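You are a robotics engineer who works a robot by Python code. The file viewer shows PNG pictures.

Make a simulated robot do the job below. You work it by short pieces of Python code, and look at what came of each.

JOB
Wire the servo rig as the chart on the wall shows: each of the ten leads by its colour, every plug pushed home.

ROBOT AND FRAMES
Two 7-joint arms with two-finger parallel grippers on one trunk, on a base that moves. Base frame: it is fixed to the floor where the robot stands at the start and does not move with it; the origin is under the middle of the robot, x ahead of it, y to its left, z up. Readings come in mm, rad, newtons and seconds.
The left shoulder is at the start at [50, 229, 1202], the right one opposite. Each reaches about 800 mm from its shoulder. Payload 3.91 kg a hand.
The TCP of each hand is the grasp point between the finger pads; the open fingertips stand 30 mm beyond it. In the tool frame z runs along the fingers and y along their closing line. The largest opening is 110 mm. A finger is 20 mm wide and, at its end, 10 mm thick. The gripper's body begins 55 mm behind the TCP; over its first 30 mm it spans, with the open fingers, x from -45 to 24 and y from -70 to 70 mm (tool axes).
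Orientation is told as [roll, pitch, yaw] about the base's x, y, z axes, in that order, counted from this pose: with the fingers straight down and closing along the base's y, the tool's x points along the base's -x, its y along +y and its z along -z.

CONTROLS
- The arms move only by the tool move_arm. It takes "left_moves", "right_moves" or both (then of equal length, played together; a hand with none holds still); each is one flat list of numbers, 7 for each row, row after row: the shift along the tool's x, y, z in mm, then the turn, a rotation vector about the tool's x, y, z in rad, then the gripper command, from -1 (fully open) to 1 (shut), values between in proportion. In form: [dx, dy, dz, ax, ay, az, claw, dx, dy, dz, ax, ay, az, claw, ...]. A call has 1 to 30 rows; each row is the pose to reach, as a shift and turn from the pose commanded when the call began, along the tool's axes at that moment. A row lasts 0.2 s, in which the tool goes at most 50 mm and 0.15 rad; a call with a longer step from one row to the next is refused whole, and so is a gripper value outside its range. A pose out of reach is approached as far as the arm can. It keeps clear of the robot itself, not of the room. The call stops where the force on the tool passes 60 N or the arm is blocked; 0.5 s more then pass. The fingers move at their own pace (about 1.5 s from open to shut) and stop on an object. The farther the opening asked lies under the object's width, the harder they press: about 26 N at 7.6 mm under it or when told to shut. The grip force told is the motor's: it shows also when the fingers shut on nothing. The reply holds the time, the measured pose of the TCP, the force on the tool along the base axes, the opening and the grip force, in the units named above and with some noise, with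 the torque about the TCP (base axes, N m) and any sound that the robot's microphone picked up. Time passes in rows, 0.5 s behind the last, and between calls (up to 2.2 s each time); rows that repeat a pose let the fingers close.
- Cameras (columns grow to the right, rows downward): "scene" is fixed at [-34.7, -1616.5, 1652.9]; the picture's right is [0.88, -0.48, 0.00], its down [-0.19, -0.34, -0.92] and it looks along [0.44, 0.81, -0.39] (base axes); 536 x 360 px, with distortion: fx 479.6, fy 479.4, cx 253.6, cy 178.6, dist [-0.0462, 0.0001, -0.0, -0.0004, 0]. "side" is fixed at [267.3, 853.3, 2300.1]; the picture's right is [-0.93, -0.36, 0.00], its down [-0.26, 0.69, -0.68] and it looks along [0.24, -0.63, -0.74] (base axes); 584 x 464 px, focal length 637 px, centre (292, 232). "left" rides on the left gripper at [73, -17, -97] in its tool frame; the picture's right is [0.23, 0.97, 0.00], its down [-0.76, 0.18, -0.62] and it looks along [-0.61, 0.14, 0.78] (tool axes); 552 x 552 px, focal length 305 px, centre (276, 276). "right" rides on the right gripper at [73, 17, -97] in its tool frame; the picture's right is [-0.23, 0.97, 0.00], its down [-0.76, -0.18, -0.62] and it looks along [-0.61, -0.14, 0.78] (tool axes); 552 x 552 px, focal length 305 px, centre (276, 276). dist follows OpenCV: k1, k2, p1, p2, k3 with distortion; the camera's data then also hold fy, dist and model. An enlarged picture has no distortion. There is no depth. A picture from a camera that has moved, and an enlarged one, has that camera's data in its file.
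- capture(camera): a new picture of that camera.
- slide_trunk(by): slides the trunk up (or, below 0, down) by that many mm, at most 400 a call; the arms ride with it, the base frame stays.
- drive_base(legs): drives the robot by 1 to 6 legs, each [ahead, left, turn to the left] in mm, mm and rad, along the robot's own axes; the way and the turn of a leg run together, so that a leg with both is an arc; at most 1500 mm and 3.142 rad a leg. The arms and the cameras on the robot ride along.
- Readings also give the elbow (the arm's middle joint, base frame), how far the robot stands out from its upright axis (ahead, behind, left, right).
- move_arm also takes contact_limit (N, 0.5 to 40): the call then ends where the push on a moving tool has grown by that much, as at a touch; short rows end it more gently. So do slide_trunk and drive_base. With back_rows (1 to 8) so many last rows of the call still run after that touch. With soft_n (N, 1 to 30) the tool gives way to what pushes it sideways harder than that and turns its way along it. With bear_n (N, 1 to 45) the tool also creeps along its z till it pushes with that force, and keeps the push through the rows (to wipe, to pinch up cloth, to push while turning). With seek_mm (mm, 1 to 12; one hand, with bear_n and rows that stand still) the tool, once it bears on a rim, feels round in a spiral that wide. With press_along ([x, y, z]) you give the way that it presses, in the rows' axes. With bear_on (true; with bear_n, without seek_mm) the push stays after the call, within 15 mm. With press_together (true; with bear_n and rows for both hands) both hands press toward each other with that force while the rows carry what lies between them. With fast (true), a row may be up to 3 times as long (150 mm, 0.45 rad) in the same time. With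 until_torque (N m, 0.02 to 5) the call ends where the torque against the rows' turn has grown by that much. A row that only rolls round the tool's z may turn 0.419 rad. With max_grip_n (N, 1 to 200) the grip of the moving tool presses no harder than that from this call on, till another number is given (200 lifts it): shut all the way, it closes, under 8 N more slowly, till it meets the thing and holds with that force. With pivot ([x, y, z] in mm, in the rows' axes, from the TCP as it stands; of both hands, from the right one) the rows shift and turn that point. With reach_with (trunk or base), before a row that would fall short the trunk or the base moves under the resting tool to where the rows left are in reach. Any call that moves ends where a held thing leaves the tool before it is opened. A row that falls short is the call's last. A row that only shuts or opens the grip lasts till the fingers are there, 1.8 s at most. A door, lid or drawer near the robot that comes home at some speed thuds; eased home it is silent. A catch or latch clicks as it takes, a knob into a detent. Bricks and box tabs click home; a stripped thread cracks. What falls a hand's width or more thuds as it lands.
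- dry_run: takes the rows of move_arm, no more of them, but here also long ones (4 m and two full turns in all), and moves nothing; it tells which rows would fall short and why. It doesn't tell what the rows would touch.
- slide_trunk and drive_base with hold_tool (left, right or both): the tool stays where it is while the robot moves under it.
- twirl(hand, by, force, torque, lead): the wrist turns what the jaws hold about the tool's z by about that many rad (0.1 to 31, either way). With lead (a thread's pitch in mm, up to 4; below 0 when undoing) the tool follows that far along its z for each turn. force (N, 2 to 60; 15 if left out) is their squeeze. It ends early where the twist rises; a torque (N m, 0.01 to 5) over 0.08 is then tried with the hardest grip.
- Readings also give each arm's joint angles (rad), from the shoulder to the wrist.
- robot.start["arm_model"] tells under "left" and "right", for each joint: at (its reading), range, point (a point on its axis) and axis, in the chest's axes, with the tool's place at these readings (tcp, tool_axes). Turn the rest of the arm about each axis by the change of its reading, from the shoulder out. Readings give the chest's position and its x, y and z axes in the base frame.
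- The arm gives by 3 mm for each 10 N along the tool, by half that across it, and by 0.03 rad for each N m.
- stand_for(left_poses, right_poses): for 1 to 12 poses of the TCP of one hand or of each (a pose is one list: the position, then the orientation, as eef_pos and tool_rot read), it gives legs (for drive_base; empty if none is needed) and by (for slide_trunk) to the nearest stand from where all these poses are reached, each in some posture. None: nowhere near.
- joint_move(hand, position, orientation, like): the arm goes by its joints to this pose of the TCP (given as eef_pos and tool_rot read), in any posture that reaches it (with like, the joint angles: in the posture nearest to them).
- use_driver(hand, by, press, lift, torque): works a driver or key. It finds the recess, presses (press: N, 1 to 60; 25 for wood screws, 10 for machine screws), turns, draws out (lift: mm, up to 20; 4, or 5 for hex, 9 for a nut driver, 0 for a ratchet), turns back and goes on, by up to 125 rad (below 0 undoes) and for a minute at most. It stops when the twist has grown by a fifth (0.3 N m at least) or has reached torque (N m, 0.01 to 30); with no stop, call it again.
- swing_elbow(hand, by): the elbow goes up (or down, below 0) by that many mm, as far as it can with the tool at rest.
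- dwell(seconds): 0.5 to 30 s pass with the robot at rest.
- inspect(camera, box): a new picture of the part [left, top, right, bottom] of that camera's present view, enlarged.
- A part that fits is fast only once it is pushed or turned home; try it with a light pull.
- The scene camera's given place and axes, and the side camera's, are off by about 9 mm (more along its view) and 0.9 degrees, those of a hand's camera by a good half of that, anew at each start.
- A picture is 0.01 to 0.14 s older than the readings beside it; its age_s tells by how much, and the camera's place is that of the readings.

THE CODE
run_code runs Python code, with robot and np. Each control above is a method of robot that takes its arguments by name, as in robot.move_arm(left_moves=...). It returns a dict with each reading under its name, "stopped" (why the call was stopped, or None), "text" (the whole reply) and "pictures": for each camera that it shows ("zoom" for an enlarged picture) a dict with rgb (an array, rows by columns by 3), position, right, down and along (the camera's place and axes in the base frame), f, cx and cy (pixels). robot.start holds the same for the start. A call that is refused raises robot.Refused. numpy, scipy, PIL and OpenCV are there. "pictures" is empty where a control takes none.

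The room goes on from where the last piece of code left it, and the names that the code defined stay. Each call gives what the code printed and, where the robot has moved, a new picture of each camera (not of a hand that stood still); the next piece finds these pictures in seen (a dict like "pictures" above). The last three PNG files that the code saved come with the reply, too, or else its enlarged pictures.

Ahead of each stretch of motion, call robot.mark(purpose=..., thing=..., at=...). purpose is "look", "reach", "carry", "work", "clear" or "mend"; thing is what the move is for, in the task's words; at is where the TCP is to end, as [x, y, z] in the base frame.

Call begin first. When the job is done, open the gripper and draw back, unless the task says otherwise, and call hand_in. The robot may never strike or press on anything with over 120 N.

Request:
begin()

```text
The code runs in /workdir/runs/start0.
time_s: 0.0
left_eef_pos: [351.6, -15.6, 1130.0]
left_tool_rot: [0.0, -0.001, 0.001]
left_ft_force: [0.7, 0.0, 0.1]
left_moment: [0.02, -0.01, 0.02]
left_gripper_width: 110.2
left_grip_force: 0.1
left_joint angles: [1.845, 0.239, -1.47, 1.819, -1.271, 1.662, -1.534]
left_elbow: [341.3, 281.9, 1285.5]
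right_eef_pos: [289.2, -346.2, 1135.6]
right_tool_rot: [-0.001, 0.0, 0.0]
right_ft_force: [0.6, 0.4, -0.4]
right_moment: [-0.01, 0.01, 0.01]
right_gripper_width: 109.8
right_grip_force: 0.1
right_joint angles: [0.99, 1.454, -0.466, 2.269, -1.264, 2.011, -2.293]
right_elbow: [97.3, -534.8, 1193.5]
trunk travel left (down, up): [-422.0, 81.0]
robot x, y, heading: [-1.0, 0.9, 0.001]
stands out: [411.0, 295.0, 334.0, 602.0]
chest position: [-0.4, 0.7, 1202.6]
chest axes: [[1.0, 0.0, 0.0], [0.0, 1.0, 0.0], [0.0, 0.0, 1.0]]
at 0 s; pictures: scene, right, left, side
```

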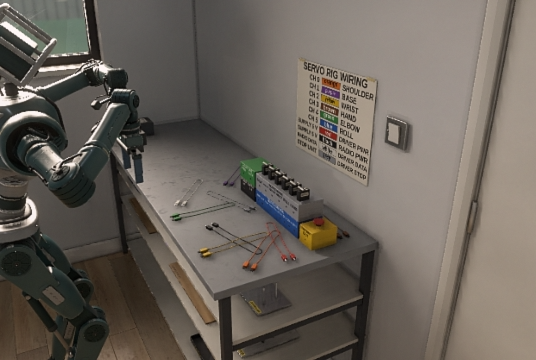

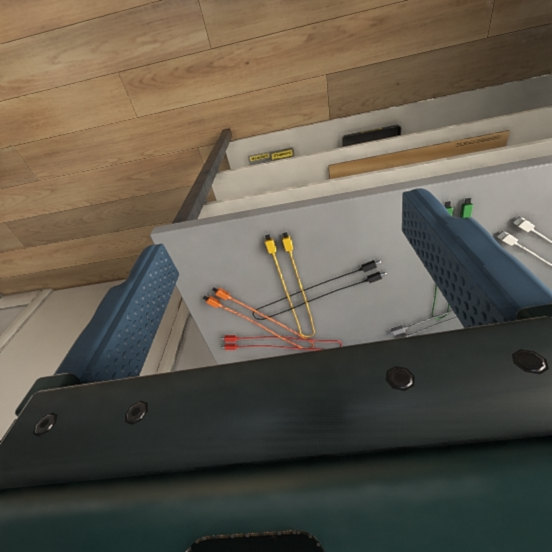

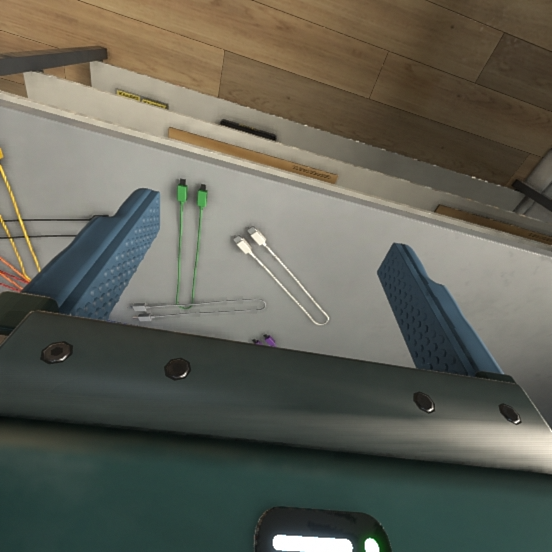

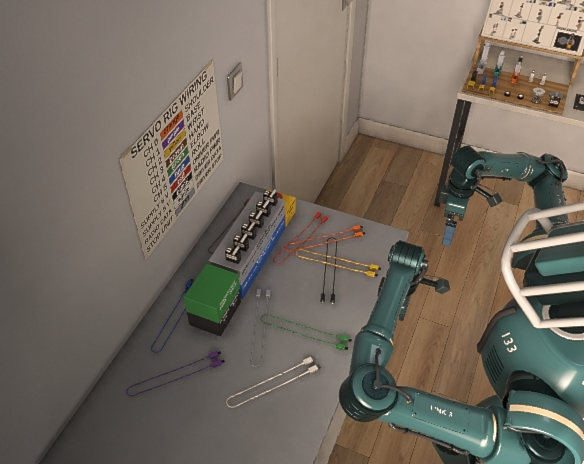

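```python
print(robot.start.keys())
import os
from PIL import Image
def save(p,name): Image.fromarray(p['rgb']).save(name)
z=robot.inspect(camera='scene',box=[285,50,395,190]); save(z['pictures']['zoom'],'a.png')
print({k:v for k,v in z['pictures']['zoom'].items() if k!='rgb'}, z['pictures']['zoom']['rgb'].shape)
z=robot.inspect(camera='scene',box=[235,150,345,260]); save(z['pictures']['zoom'],'b.png')
z=robot.inspect(camera='side',box=[170,175,320,345]); save(z['pictures']['zoom'],'c.png')
```

```text
dict_keys(['stopped', 'text', 'time_s', 'left_eef_pos', 'left_tool_rot', 'left_ft_force', 'left_moment', 'left_gripper_width', 'left_grip_force', 'left_joint angles', 'left_elbow', 'right_eef_pos', 'right_tool_rot', 'right_ft_force', 'right_moment', 'right_gripper_width', 'right_grip_force', 'right_joint angles', 'right_elbow', 'trunk travel left (down, up)', 'robot x, y, heading', 'stands out', 'chest position', 'chest axes', 'pictures', 'arm_model'])
{'position': array([  -34.7, -1616.5,  1652.9]), 'right': array([ 0.8763, -0.4818,  0.    ]), 'down': array([-0.1895, -0.3448, -0.9194]), 'along': array([ 0.4429,  0.8056, -0.3934]), 'f': 1214.7, 'cx': 47.6, 'cy': 328.3, 'age_s': 0.033} (357, 536, 3)
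at 0 s; pictures: a.png, b.png, c.png
```

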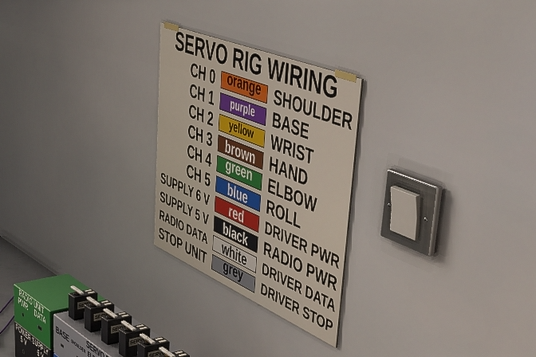

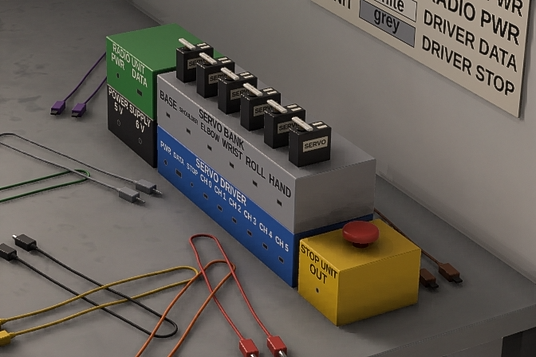

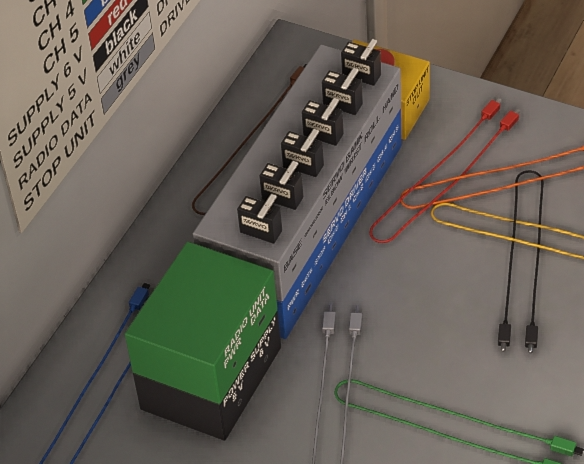

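```python
import cv2
def zoom(cam,box,name=None,up=1):
    z=robot.inspect(camera=cam,box=[int(b) for b in box])['pictures']['zoom']
    if name:
        im=Image.fromarray(z['rgb'])
        if up!=1: im=im.resize((int(im.width*up),int(im.height*up)),Image.LANCZOS)
        im.save(name)
    return z
z1=zoom('scene',[290,60,380,180],'a.png',2)
z2=zoom('scene',[236,160,306,215],'b.png',2)
z3=zoom('scene',[262,195,332,250],'c.png',2)
for z in (z1,z2,z3): print(z['f'],z['cx'],z['cy'],z['rgb'].shape)
print(robot.start['arm_model'])
```

```text
1419.2 25.7 353.2 (357, 536, 3)
3115.1 154.7 120.7 (357, 536, 3)
3105.4 -13.8 -106.5 (357, 536, 3)
{'left': {'at': [1.84516, 0.23963, -1.46974, 1.81951, -1.27008, 1.66225, -1.53397], 'range': [[-1.15192, 2.96706], [-0.40143, 2.56563], [-2.56563, 2.56563], [0.03491, 2.51327], [-2.86234, 2.86234], [-2.00713, 2.00713], [-3.00197, 3.00197]], 'point': [[50.0, 164.6, 0.0], [50.0, 229.0, 0.0], [137.0, 251.1, 24.5], [343.9, 283.2, 84.8], [359.5, 187.5, 99.5], [352.1, -15.5, 118.1], [352.1, -15.5, 63.1]], 'axis': [[0.0, -1.0, 0.0], [-0.2709, 0.0, 0.9626], [-0.9351, -0.2373, -0.2631], [0.2925, -0.098, -0.9512], [0.0364, 0.9952, -0.0913], [0.9993, -0.0365, -0.0003], [0.0003, 0.0, 1.0]], 'slides': [False, False, False, False, False, False, False], 'tcp': [352.0, -15.5, -71.9], 'tool_axes': [[-1.0, -0.0004, 0.0003], [-0.0004, 1.0, 0.0], [-0.0003, 0.0, -1.0]]}, 'right': {'at': [0.98995, 1.45351, -0.46688, 2.2691, -1.26414, 2.00992, -2.29336], 'range': [[-1.15192, 2.96706], [-0.40143, 2.56563], [-2.56563, 2.56563], [0.03491, 2.51327], [-2.86234, 2.86234], [-2.00713, 2.00713], [-3.00197, 3.00197]], 'point': [[50.0, -164.6, 0.0], [50.0, -229.0, 0.0], [59.1, -321.4, -6.0], [97.6, -535.8, -9.9], [167.7, -485.2, 36.4], [289.8, -346.7, 123.2], [289.8, -346.7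, 68.2]], 'axis': [[0.0, -1.0, 0.0], [-0.5487, 0.0, -0.836], [0.0978, -0.9931, -0.0642], [-0.4945, -0.1045, 0.8629], [0.5986, 0.6789, 0.4252], [-0.7501, 0.6613, 0.0], [0.0, 0.0, -1.0]], 'slides': [False, False, False, False, False, False, False], 'tcp': [289.8, -346.7, -66.8], 'tool_axes': [[-1.0, 0.0001, 0.0], [0.0001, 1.0, 0.0], [0.0, 0.0, -1.0]]}}
at 0 s; pictures: a.png, b.png, c.png
```

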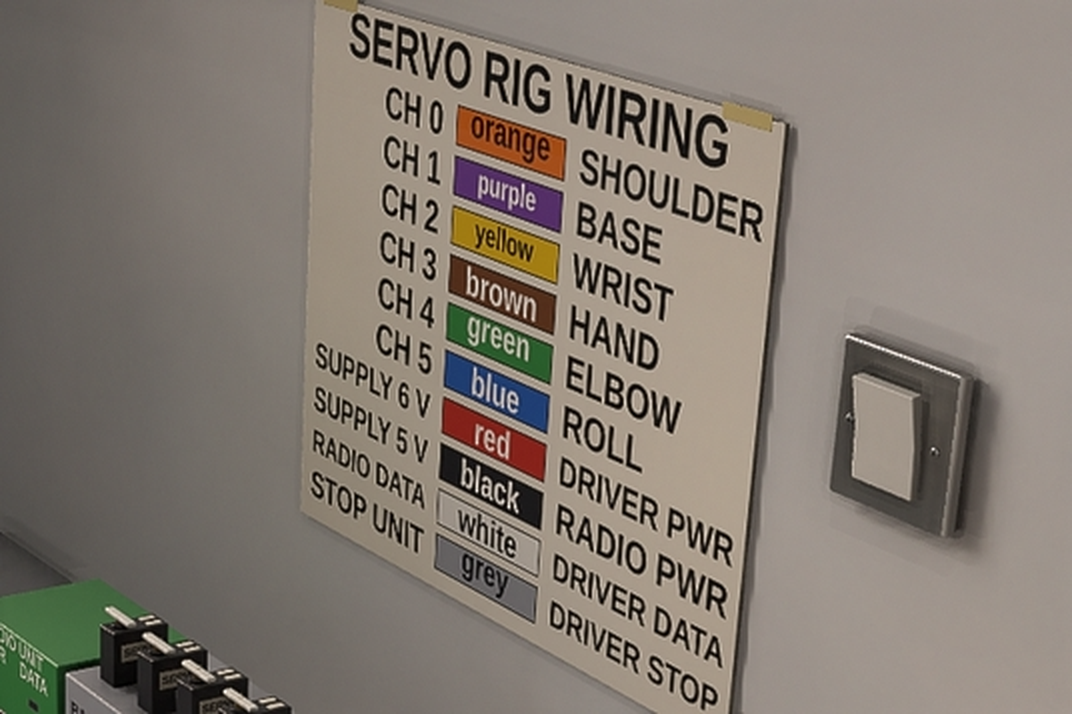

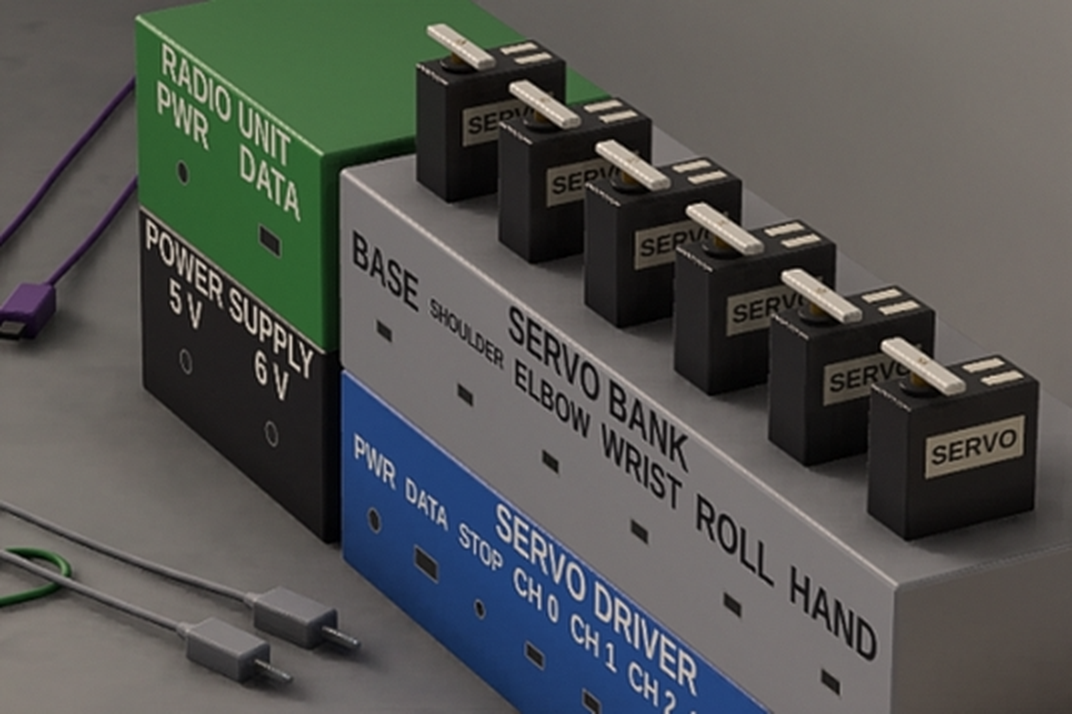

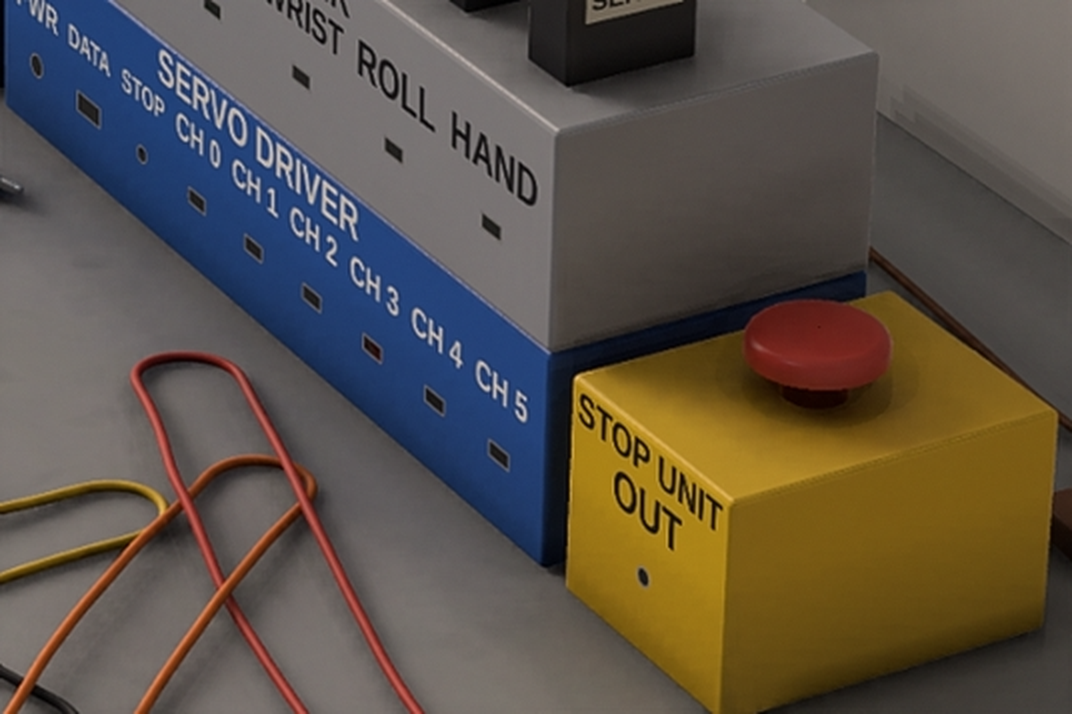

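```python
za=zoom('right',[190,215,400,360],'a.png',2)
zb=zoom('left',[120,165,340,360],'b.png',2)
zc=zoom('side',[110,190,400,420],'c.png',2)
```

```text
at 0 s; pictures: a.png, b.png, c.png
```

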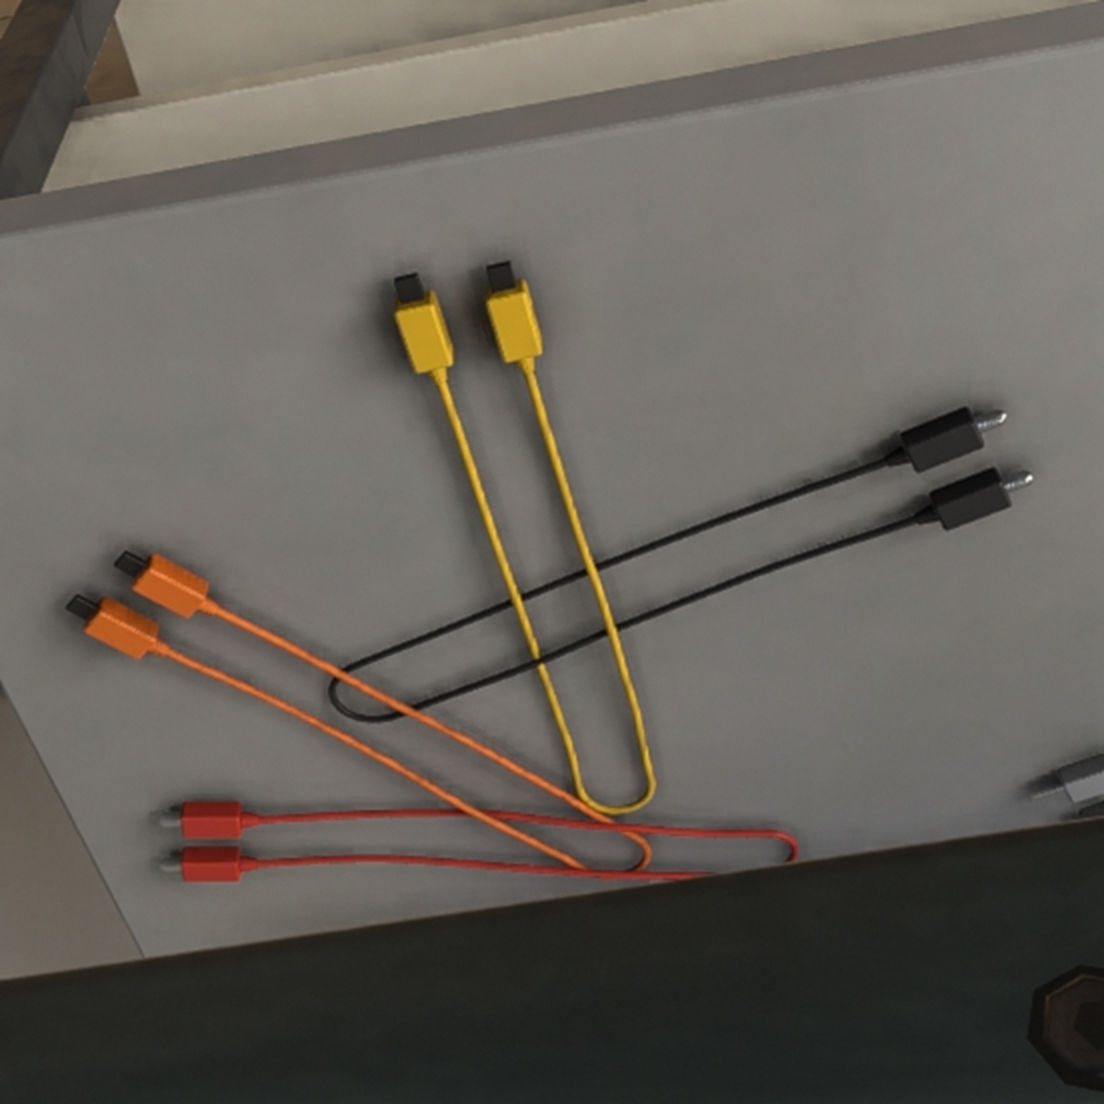

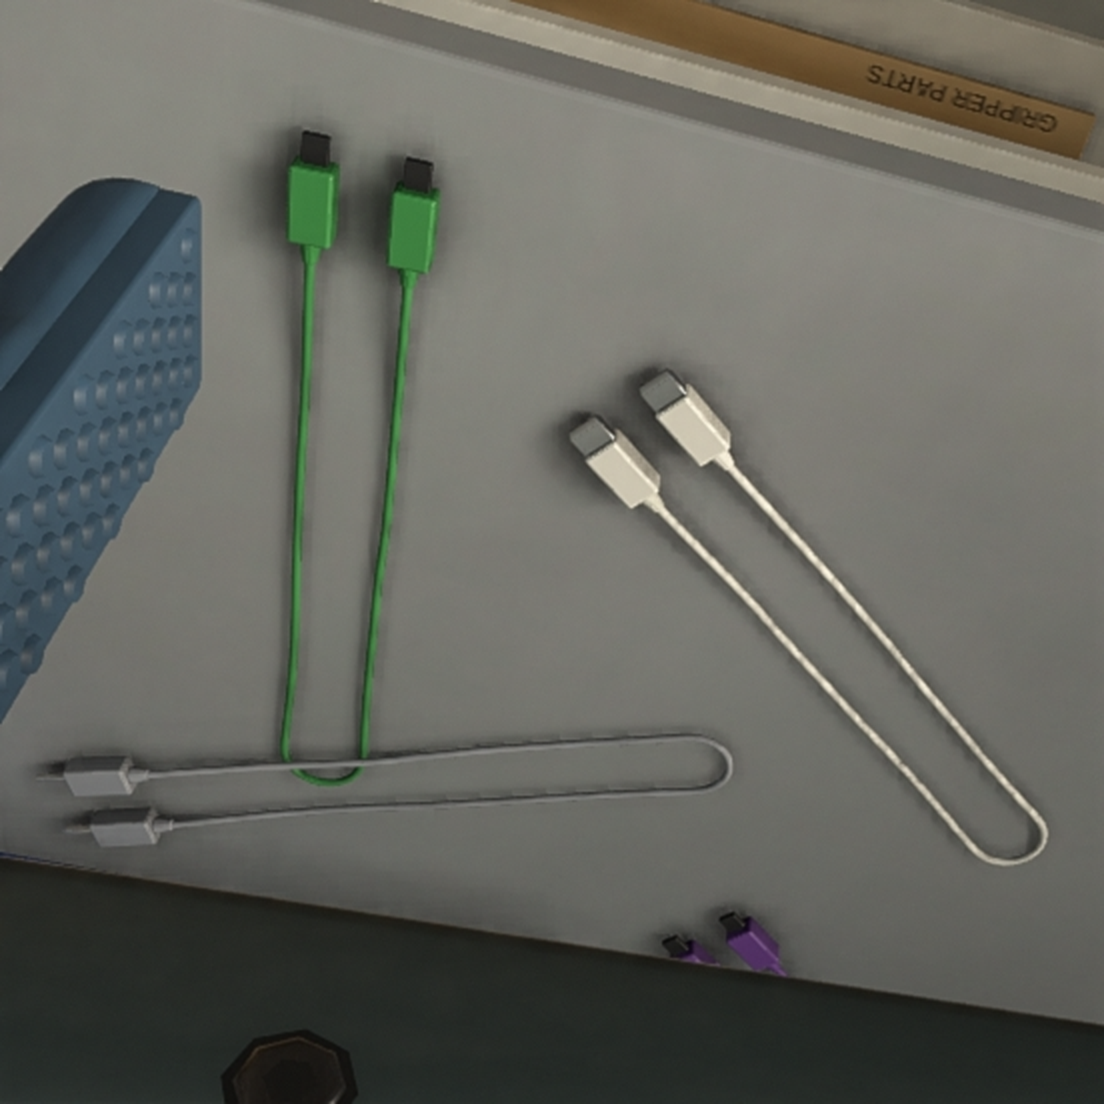

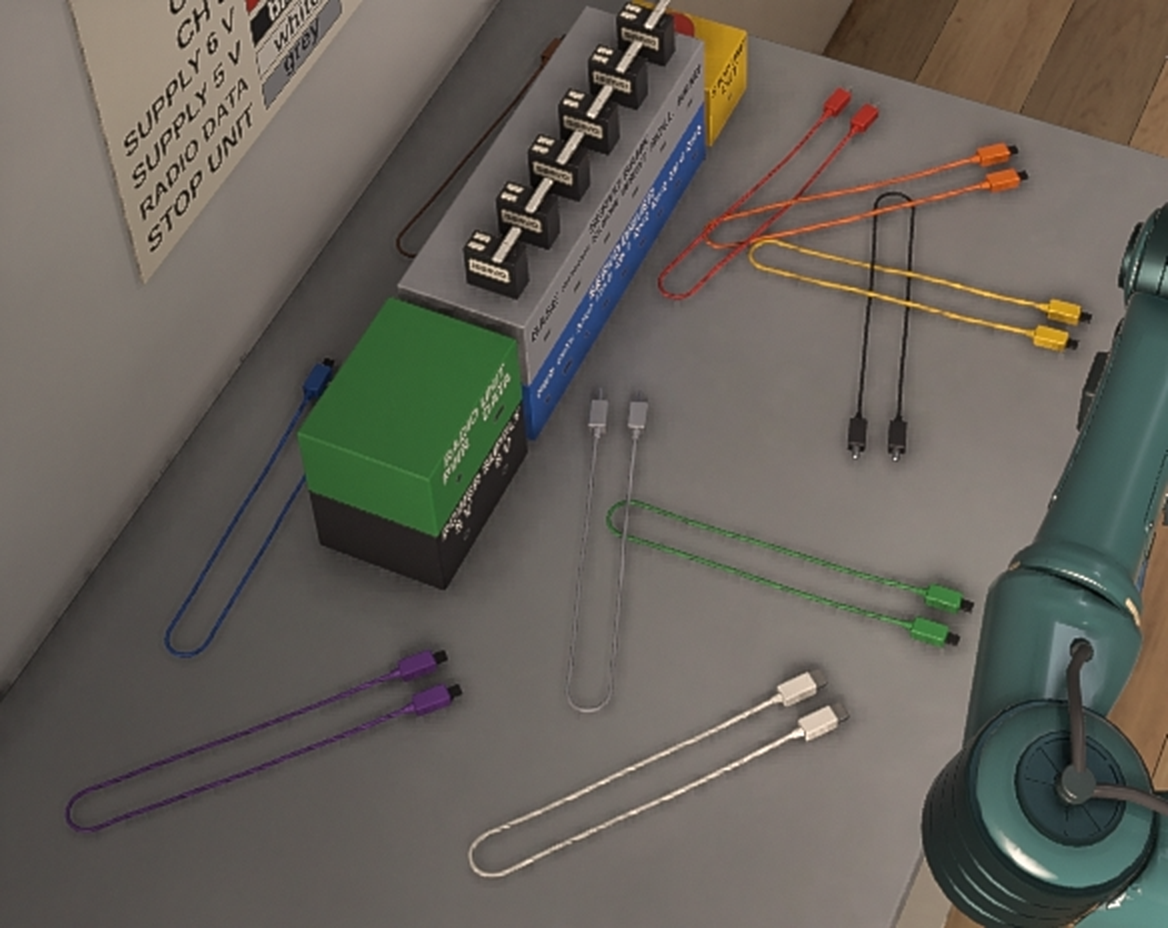

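```python
def ray(p,u,v):
    d=np.array(p['along'])+np.array(p['right'])*(u-p['cx'])/p['f']+np.array(p['down'])*(v-p['cy'])/p['f']
    return np.array(p['position'],float), d/np.linalg.norm(d)
def proj(p,P):
    d=np.array(P,float)-p['position']
    z=d@p['along']
    return np.array([p['cx']+p['f']*(d@p['right'])/z, p['cy']+p['f']*(d@p['down'])/z]).T
def tri(obs):
    A=np.zeros((3,3));b=np.zeros(3)
    rs=[ray(*o) for o in obs]
    for o,d in rs:
        M=np.eye(3)-np.outer(d,d);A+=M;b+=M@o
    P=np.linalg.solve(A,b)
    return P,[round(float(np.linalg.norm(np.cross(P-o,d))),1) for o,d in rs]
def onz(p,u,v,z):
    o,d=ray(p,u,v); return o+d*(z-o[2])/d[2]
np.set_printoptions(precision=1,suppress=True,linewidth=160)
zs1=zoom('scene',[160,160,280,240],'a.png',2)
zs2=zoom('scene',[190,205,310,285],'b.png',2)
zs3=zoom('scene',[270,190,390,270],'c.png',2)
```

```text
at 0 s; pictures: a.png, b.png, c.png
```

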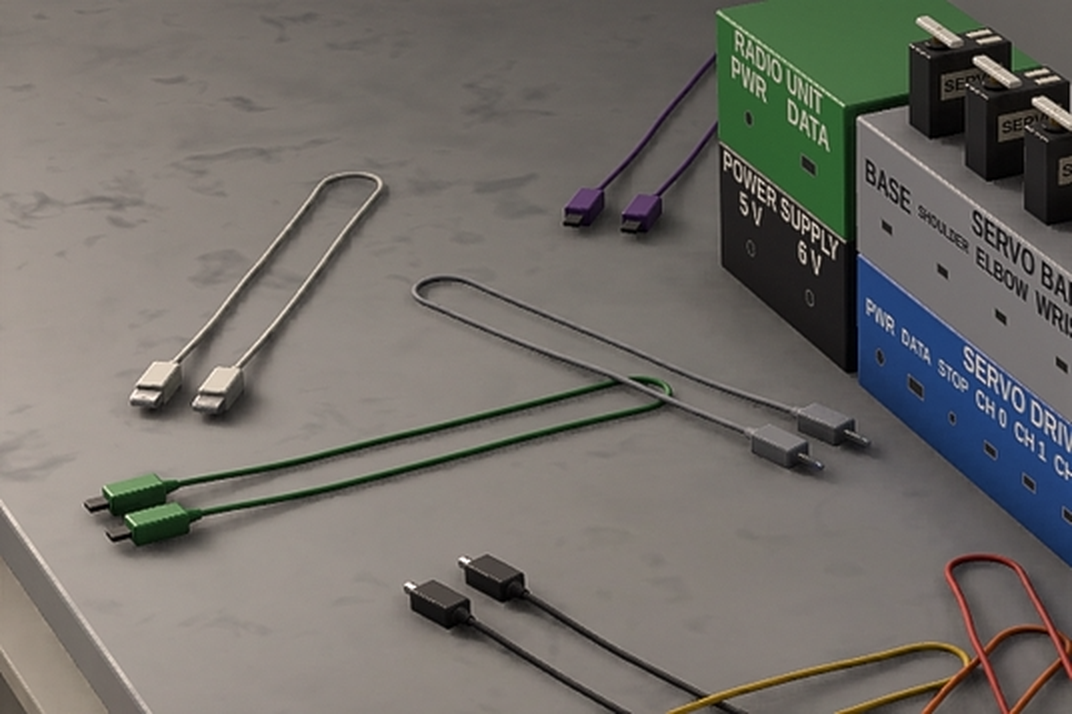

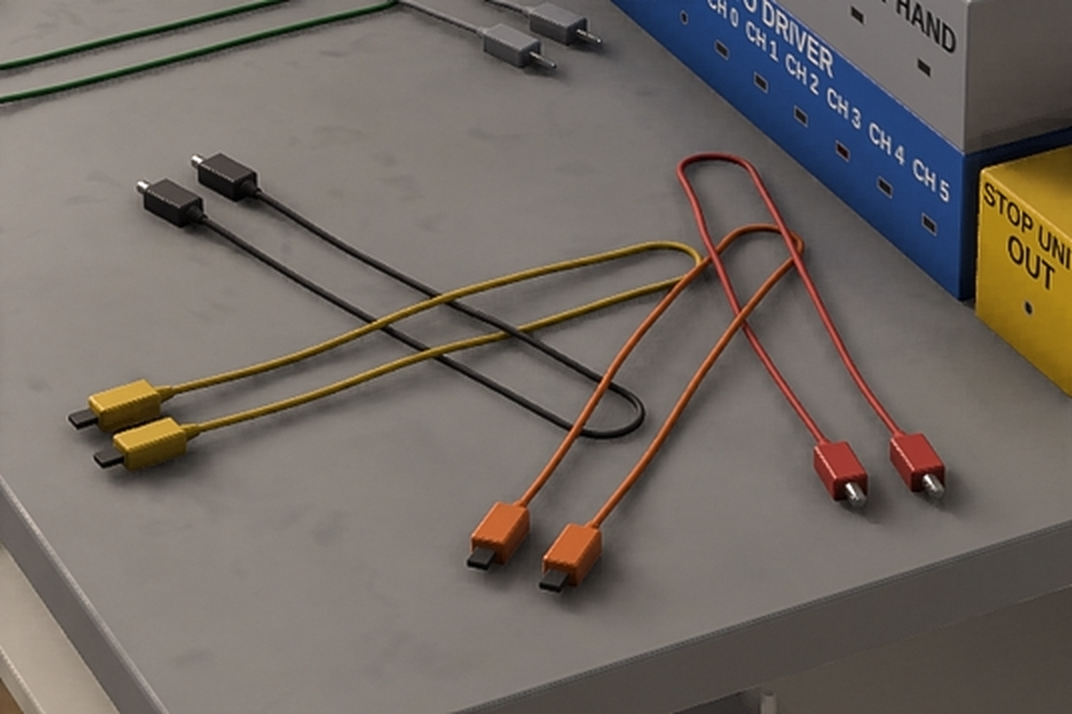

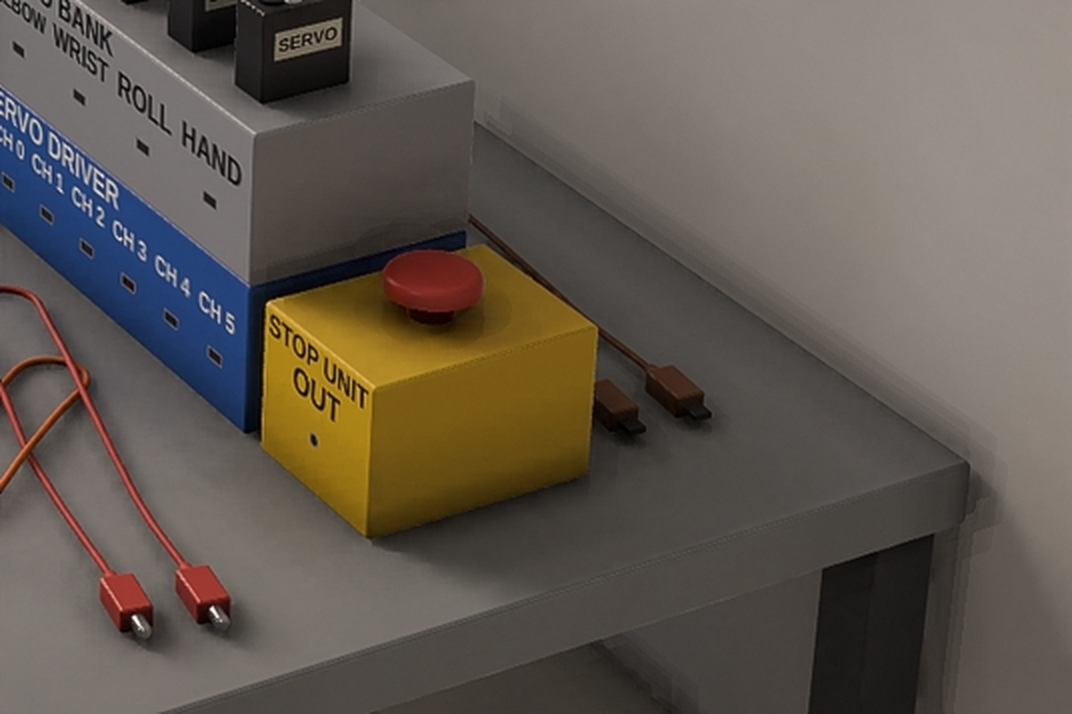

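```python
def O(p,u,v,s=2): return (p,(u+0.5)/s-0.5,(v+0.5)/s-0.5)
pts={
'yel1':[O(za,424,332),O(zc,1063,310),O(zs2,149,444)],
'yel2':[O(za,514,321),O(zc,1050,337),O(zs2,125,406)],
'blk1':[O(za,942,439),O(zc,897,436),O(zs2,173,202),O(zs1,440,604)],
'blk2':[O(za,970,499),O(zc,857,435),O(zs2,227,177),O(zs1,494,577)],
'org1':[O(za,171,585),O(zc,1002,180),O(zs2,500,531)],
'org2':[O(za,121,627),O(zc,993,154),O(zs2,572,553)],
'red1':[O(za,211,820),O(zc,864,119),O(zs2,840,469)],
'red2':[O(za,211,864),O(zc,837,102),O(zs2,917,460)],
'grn1':[O(zb,313,203),O(zc,945,598),O(zs1,157,523)],
'grn2':[O(zb,413,229),O(zc,931,631),O(zs1,134,494)],
'wht1':[O(zb,622,468),O(zc,797,689),O(zs1,221,387)],
'wht2':[O(zb,694,424),O(zc,818,722),O(zs1,158,382)],
'gry1':[O(zb,98,776),O(zc,637,414),O(zs1,780,446)],
'gry2':[O(zb,124,828),O(zc,598,413),O(zs1,826,423)],
'pur1':[O(zc,418,665),O(zs1,642,212)],
'pur2':[O(zb,753,942),O(zc,432,699),O(zs1,584,205)],
'radioFLt':[O(zc,430,479),O(zs1,716,10),O(z2,135,16)],
'radioFRt':[O(zc,518,341),O(zs1,845,105),O(z2,326,155)],
'bankFLt':[O(zc,527,329),O(zs1,858,116),O(z2,343,172)],
'bankFRt':[O(zc,704,38),O(zs3,255,133),O(z3,557,131)],
'bankBRt':[O(zc,588,7),O(zs3,473,80),O(z3,877,55)],
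'stopFRt':[O(zc,747,32),O(zs3,374,390),O(z3,731,501)],
'supFLb':[O(zc,444,588),O(zs1,722,266),O(z2,144,388)],
'drvFLb':[O(zc,532,438),O(zs1,859,383),O(z2,343,557)],
}
for k,o in pts.items():
    print(k,*tri(o))
```

```text
yel1 [ 473.8 -386.4  815.4] [12.6, 10.7, 6.1]
yel2 [ 476.3 -358.5  814.9] [12.9, 10.8, 6.4]
blk1 [ 551.6 -229.6  817.8] [15.9, 11.4, 5.4, 5.3]
blk2 [ 579.2 -220.8  817.8] [16.6, 11.9, 5.3, 5.7]
org1 [ 555.7 -496.7  816.1] [11.8, 11.3, 3.9]
org2 [ 570.6 -520.7  816.3] [11.6, 11.3, 3.6]
red1 [ 678.8 -522.   816.1] [12.6, 12.4, 4.9]
red2 [ 705.1 -531.1  816.6] [12.1, 12.0, 5.2]
grn1 [ 477.4 -108.   818.6] [9.9, 9.0, 4.0]
grn2 [478.3 -79.8 818.7] [10.3, 9.1, 4.5]
wht1 [546.4  -6.7 818.6] [12.4, 10.3, 6.6]
wht2 [524.9  12.1 818.3] [12.1, 9.8, 6.9]
gry1 [ 730.4 -176.8  819.2] [11.2, 9.5, 5.5]
gry2 [ 757.4 -168.   819.2] [11.6, 9.8, 6.0]
pur1 [789.7  79.5 822.3] [1.2, 1.2]
pur2 [768.3  86.7 819. ] [15.1, 10.7, 9.7]
radioFLt [799.3  16.3 946. ] [1.4, 0.8, 0.7]
radioFRt [ 796.3 -110.5  944.3] [3.9, 1.8, 2.3]
bankFLt [ 795.4 -122.9  943.6] [4.1, 2.2, 2.1]
bankFRt [ 787.1 -430.3  941.4] [4.4, 2.3, 2.0]
bankBRt [ 885.1 -432.9  940.7] [7.1, 3.6, 3.5]
stopFRt [ 785.3 -514.2  873.5] [6.2, 2.9, 3.4]
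supFLb [801.   15.8 817. ] [0.8, 0.4, 0.5]
drvFLb [ 797.5 -122.5  815.9] [1.4, 0.6, 0.8]
at 0 s; pictures: none, as the robot has not moved
```

```python
zr1=zoom('scene',[0,0,240,360],'a.png',2)
zr2=zoom('side',[400,130,520,260],'b.png',2)
zr3=zoom('side',[140,255,240,365],'c.png',2)
for k,p in robot.start['pictures'].items(): print(k,{a:b for a,b in p.items() if a!='rgb'})
```

```text
scene {'position': array([  -34.7, -1616.5,  1652.9]), 'right': array([ 0.9, -0.5,  0. ]), 'down': array([-0.2, -0.3, -0.9]), 'along': array([ 0.4,  0.8, -0.4]), 'f': 479.6, 'cx': 253.6, 'cy': 178.6, 'fy': 479.4, 'dist': array([-0.,  0., -0., -0.,  0.]), 'model': 'radial', 'age_s': 0.033}
right {'position': array([ 216.9, -329. , 1232.8]), 'right': array([ 0.2,  1. , -0. ]), 'down': array([ 0.8, -0.2,  0.6]), 'along': array([ 0.6, -0.1, -0.8]), 'f': 304.8, 'cx': 276.0, 'cy': 276.0, 'age_s': 0.035}
left {'position': array([ 277.6,  -30. , 1228.3]), 'right': array([-0.2,  1. ,  0. ]), 'down': array([0.8, 0.2, 0.6]), 'along': array([ 0.6,  0.1, -0.8]), 'f': 304.8, 'cx': 276.0, 'cy': 276.0, 'age_s': 0.036}
side {'position': array([ 267.3,  853.3, 2300.1]), 'right': array([-0.9, -0.4,  0. ]), 'down': array([-0.3,  0.7, -0.7]), 'along': array([ 0.2, -0.6, -0.7]), 'f': 637.4, 'cx': 292.0, 'cy': 232.0, 'age_s': 0.083}
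at 0 s; pictures: a.png, b.png, c.png
```

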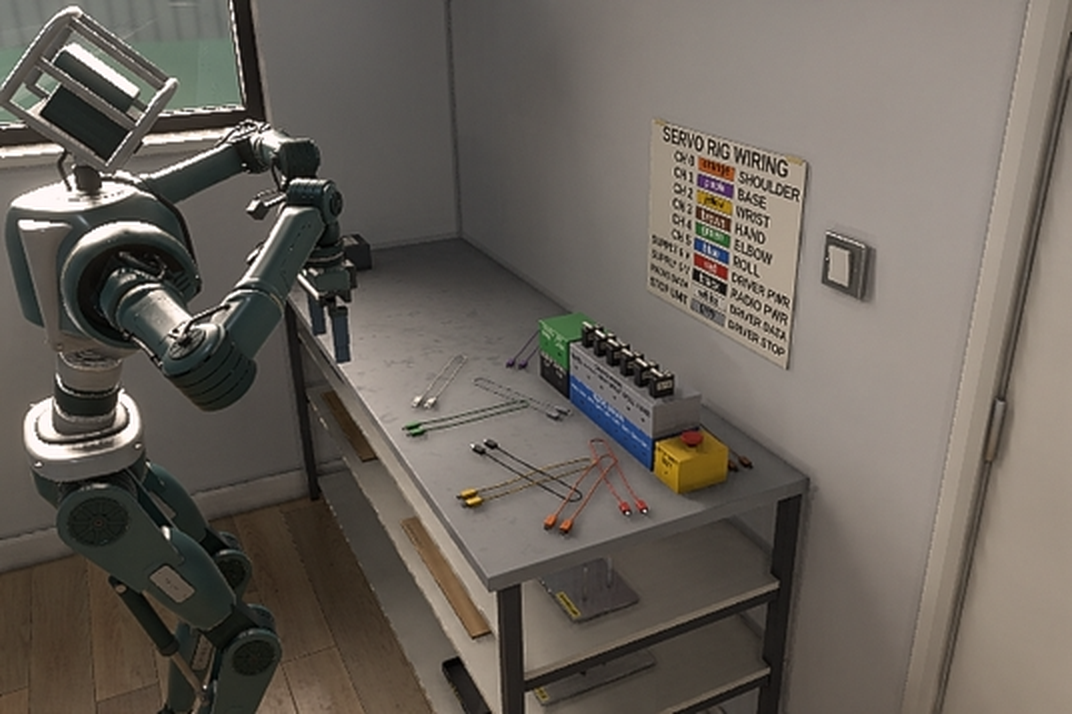

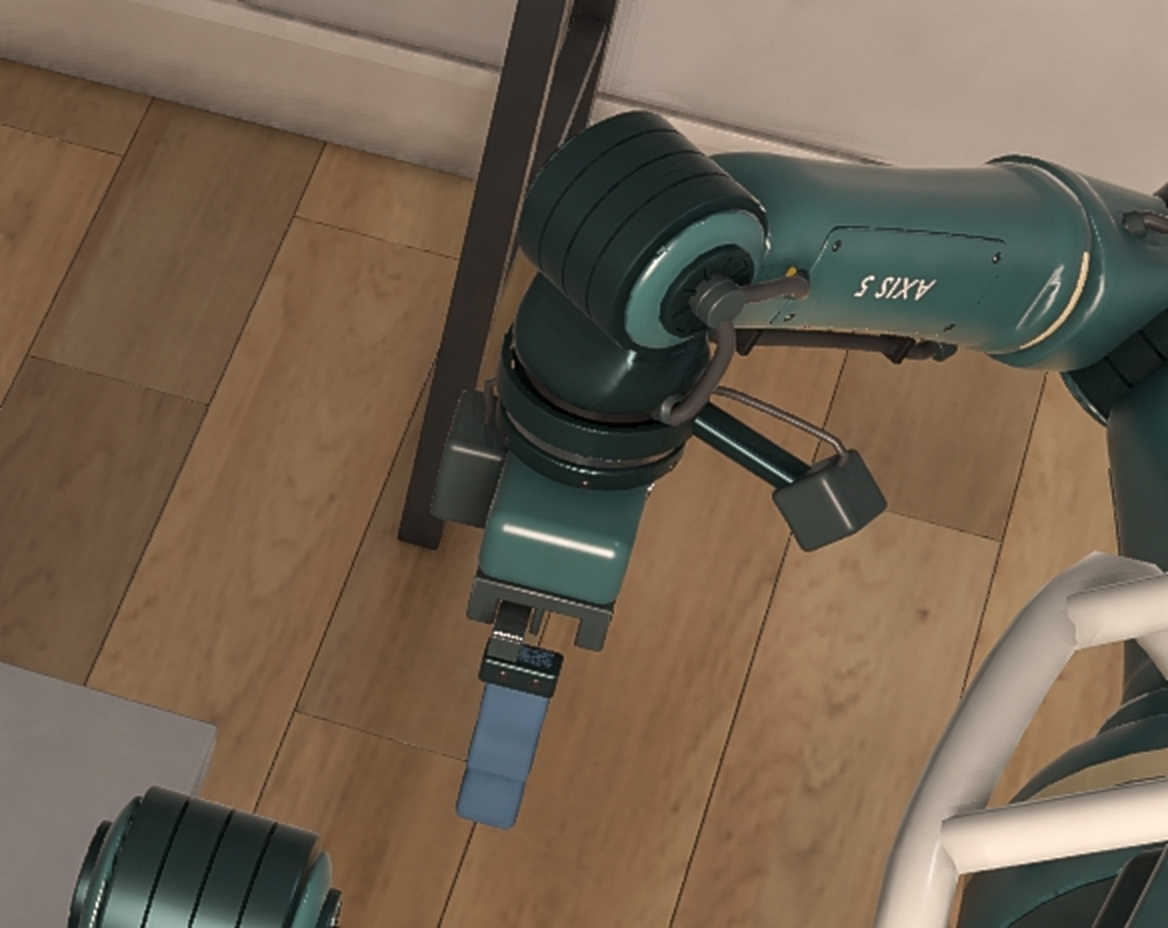

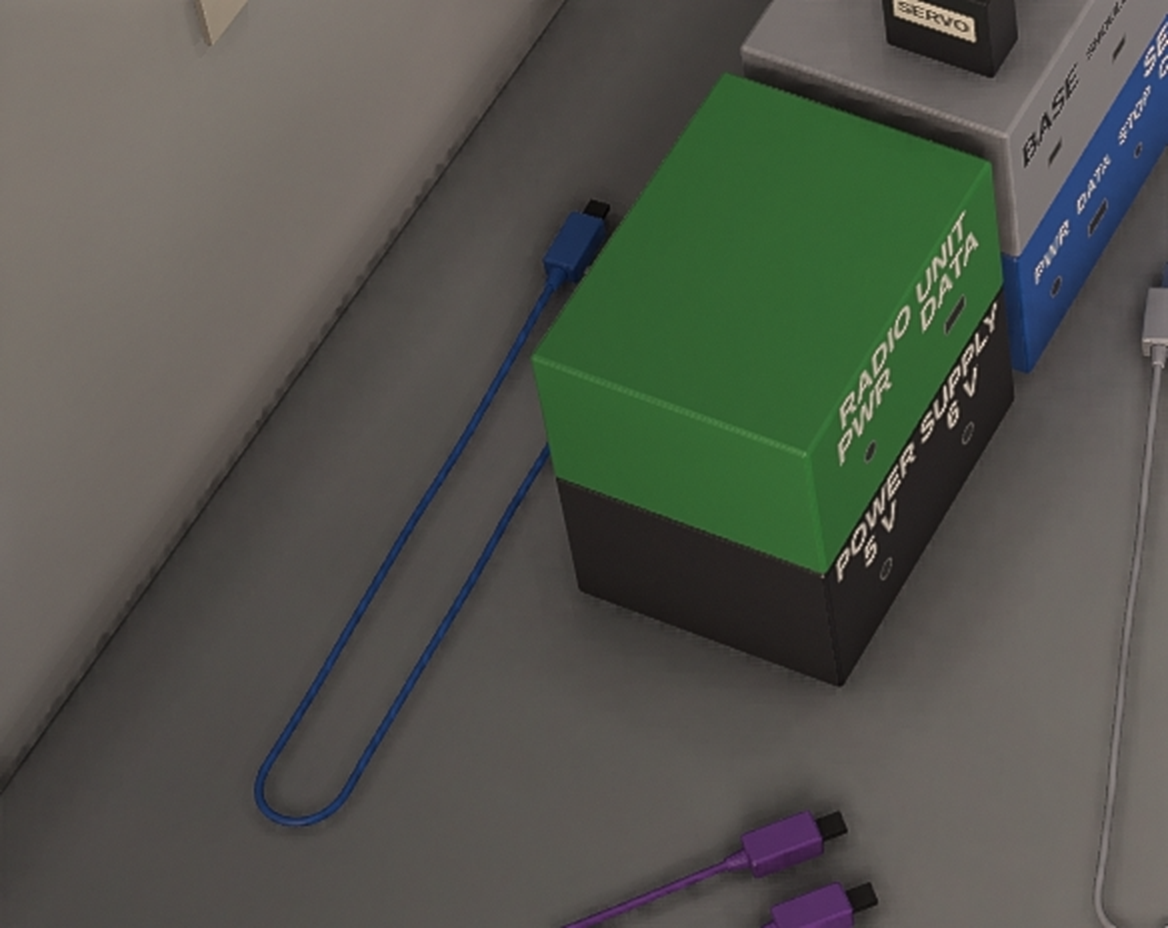

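```python
zr4=zoom('scene',[80,55,170,190],'a.png',2)
zr5=zoom('side',[195,175,305,275],'b.png',2)
zr6=zoom('side',[330,225,470,420],'c.png',2)
```

```text
at 0 s; pictures: a.png, b.png, c.png
```

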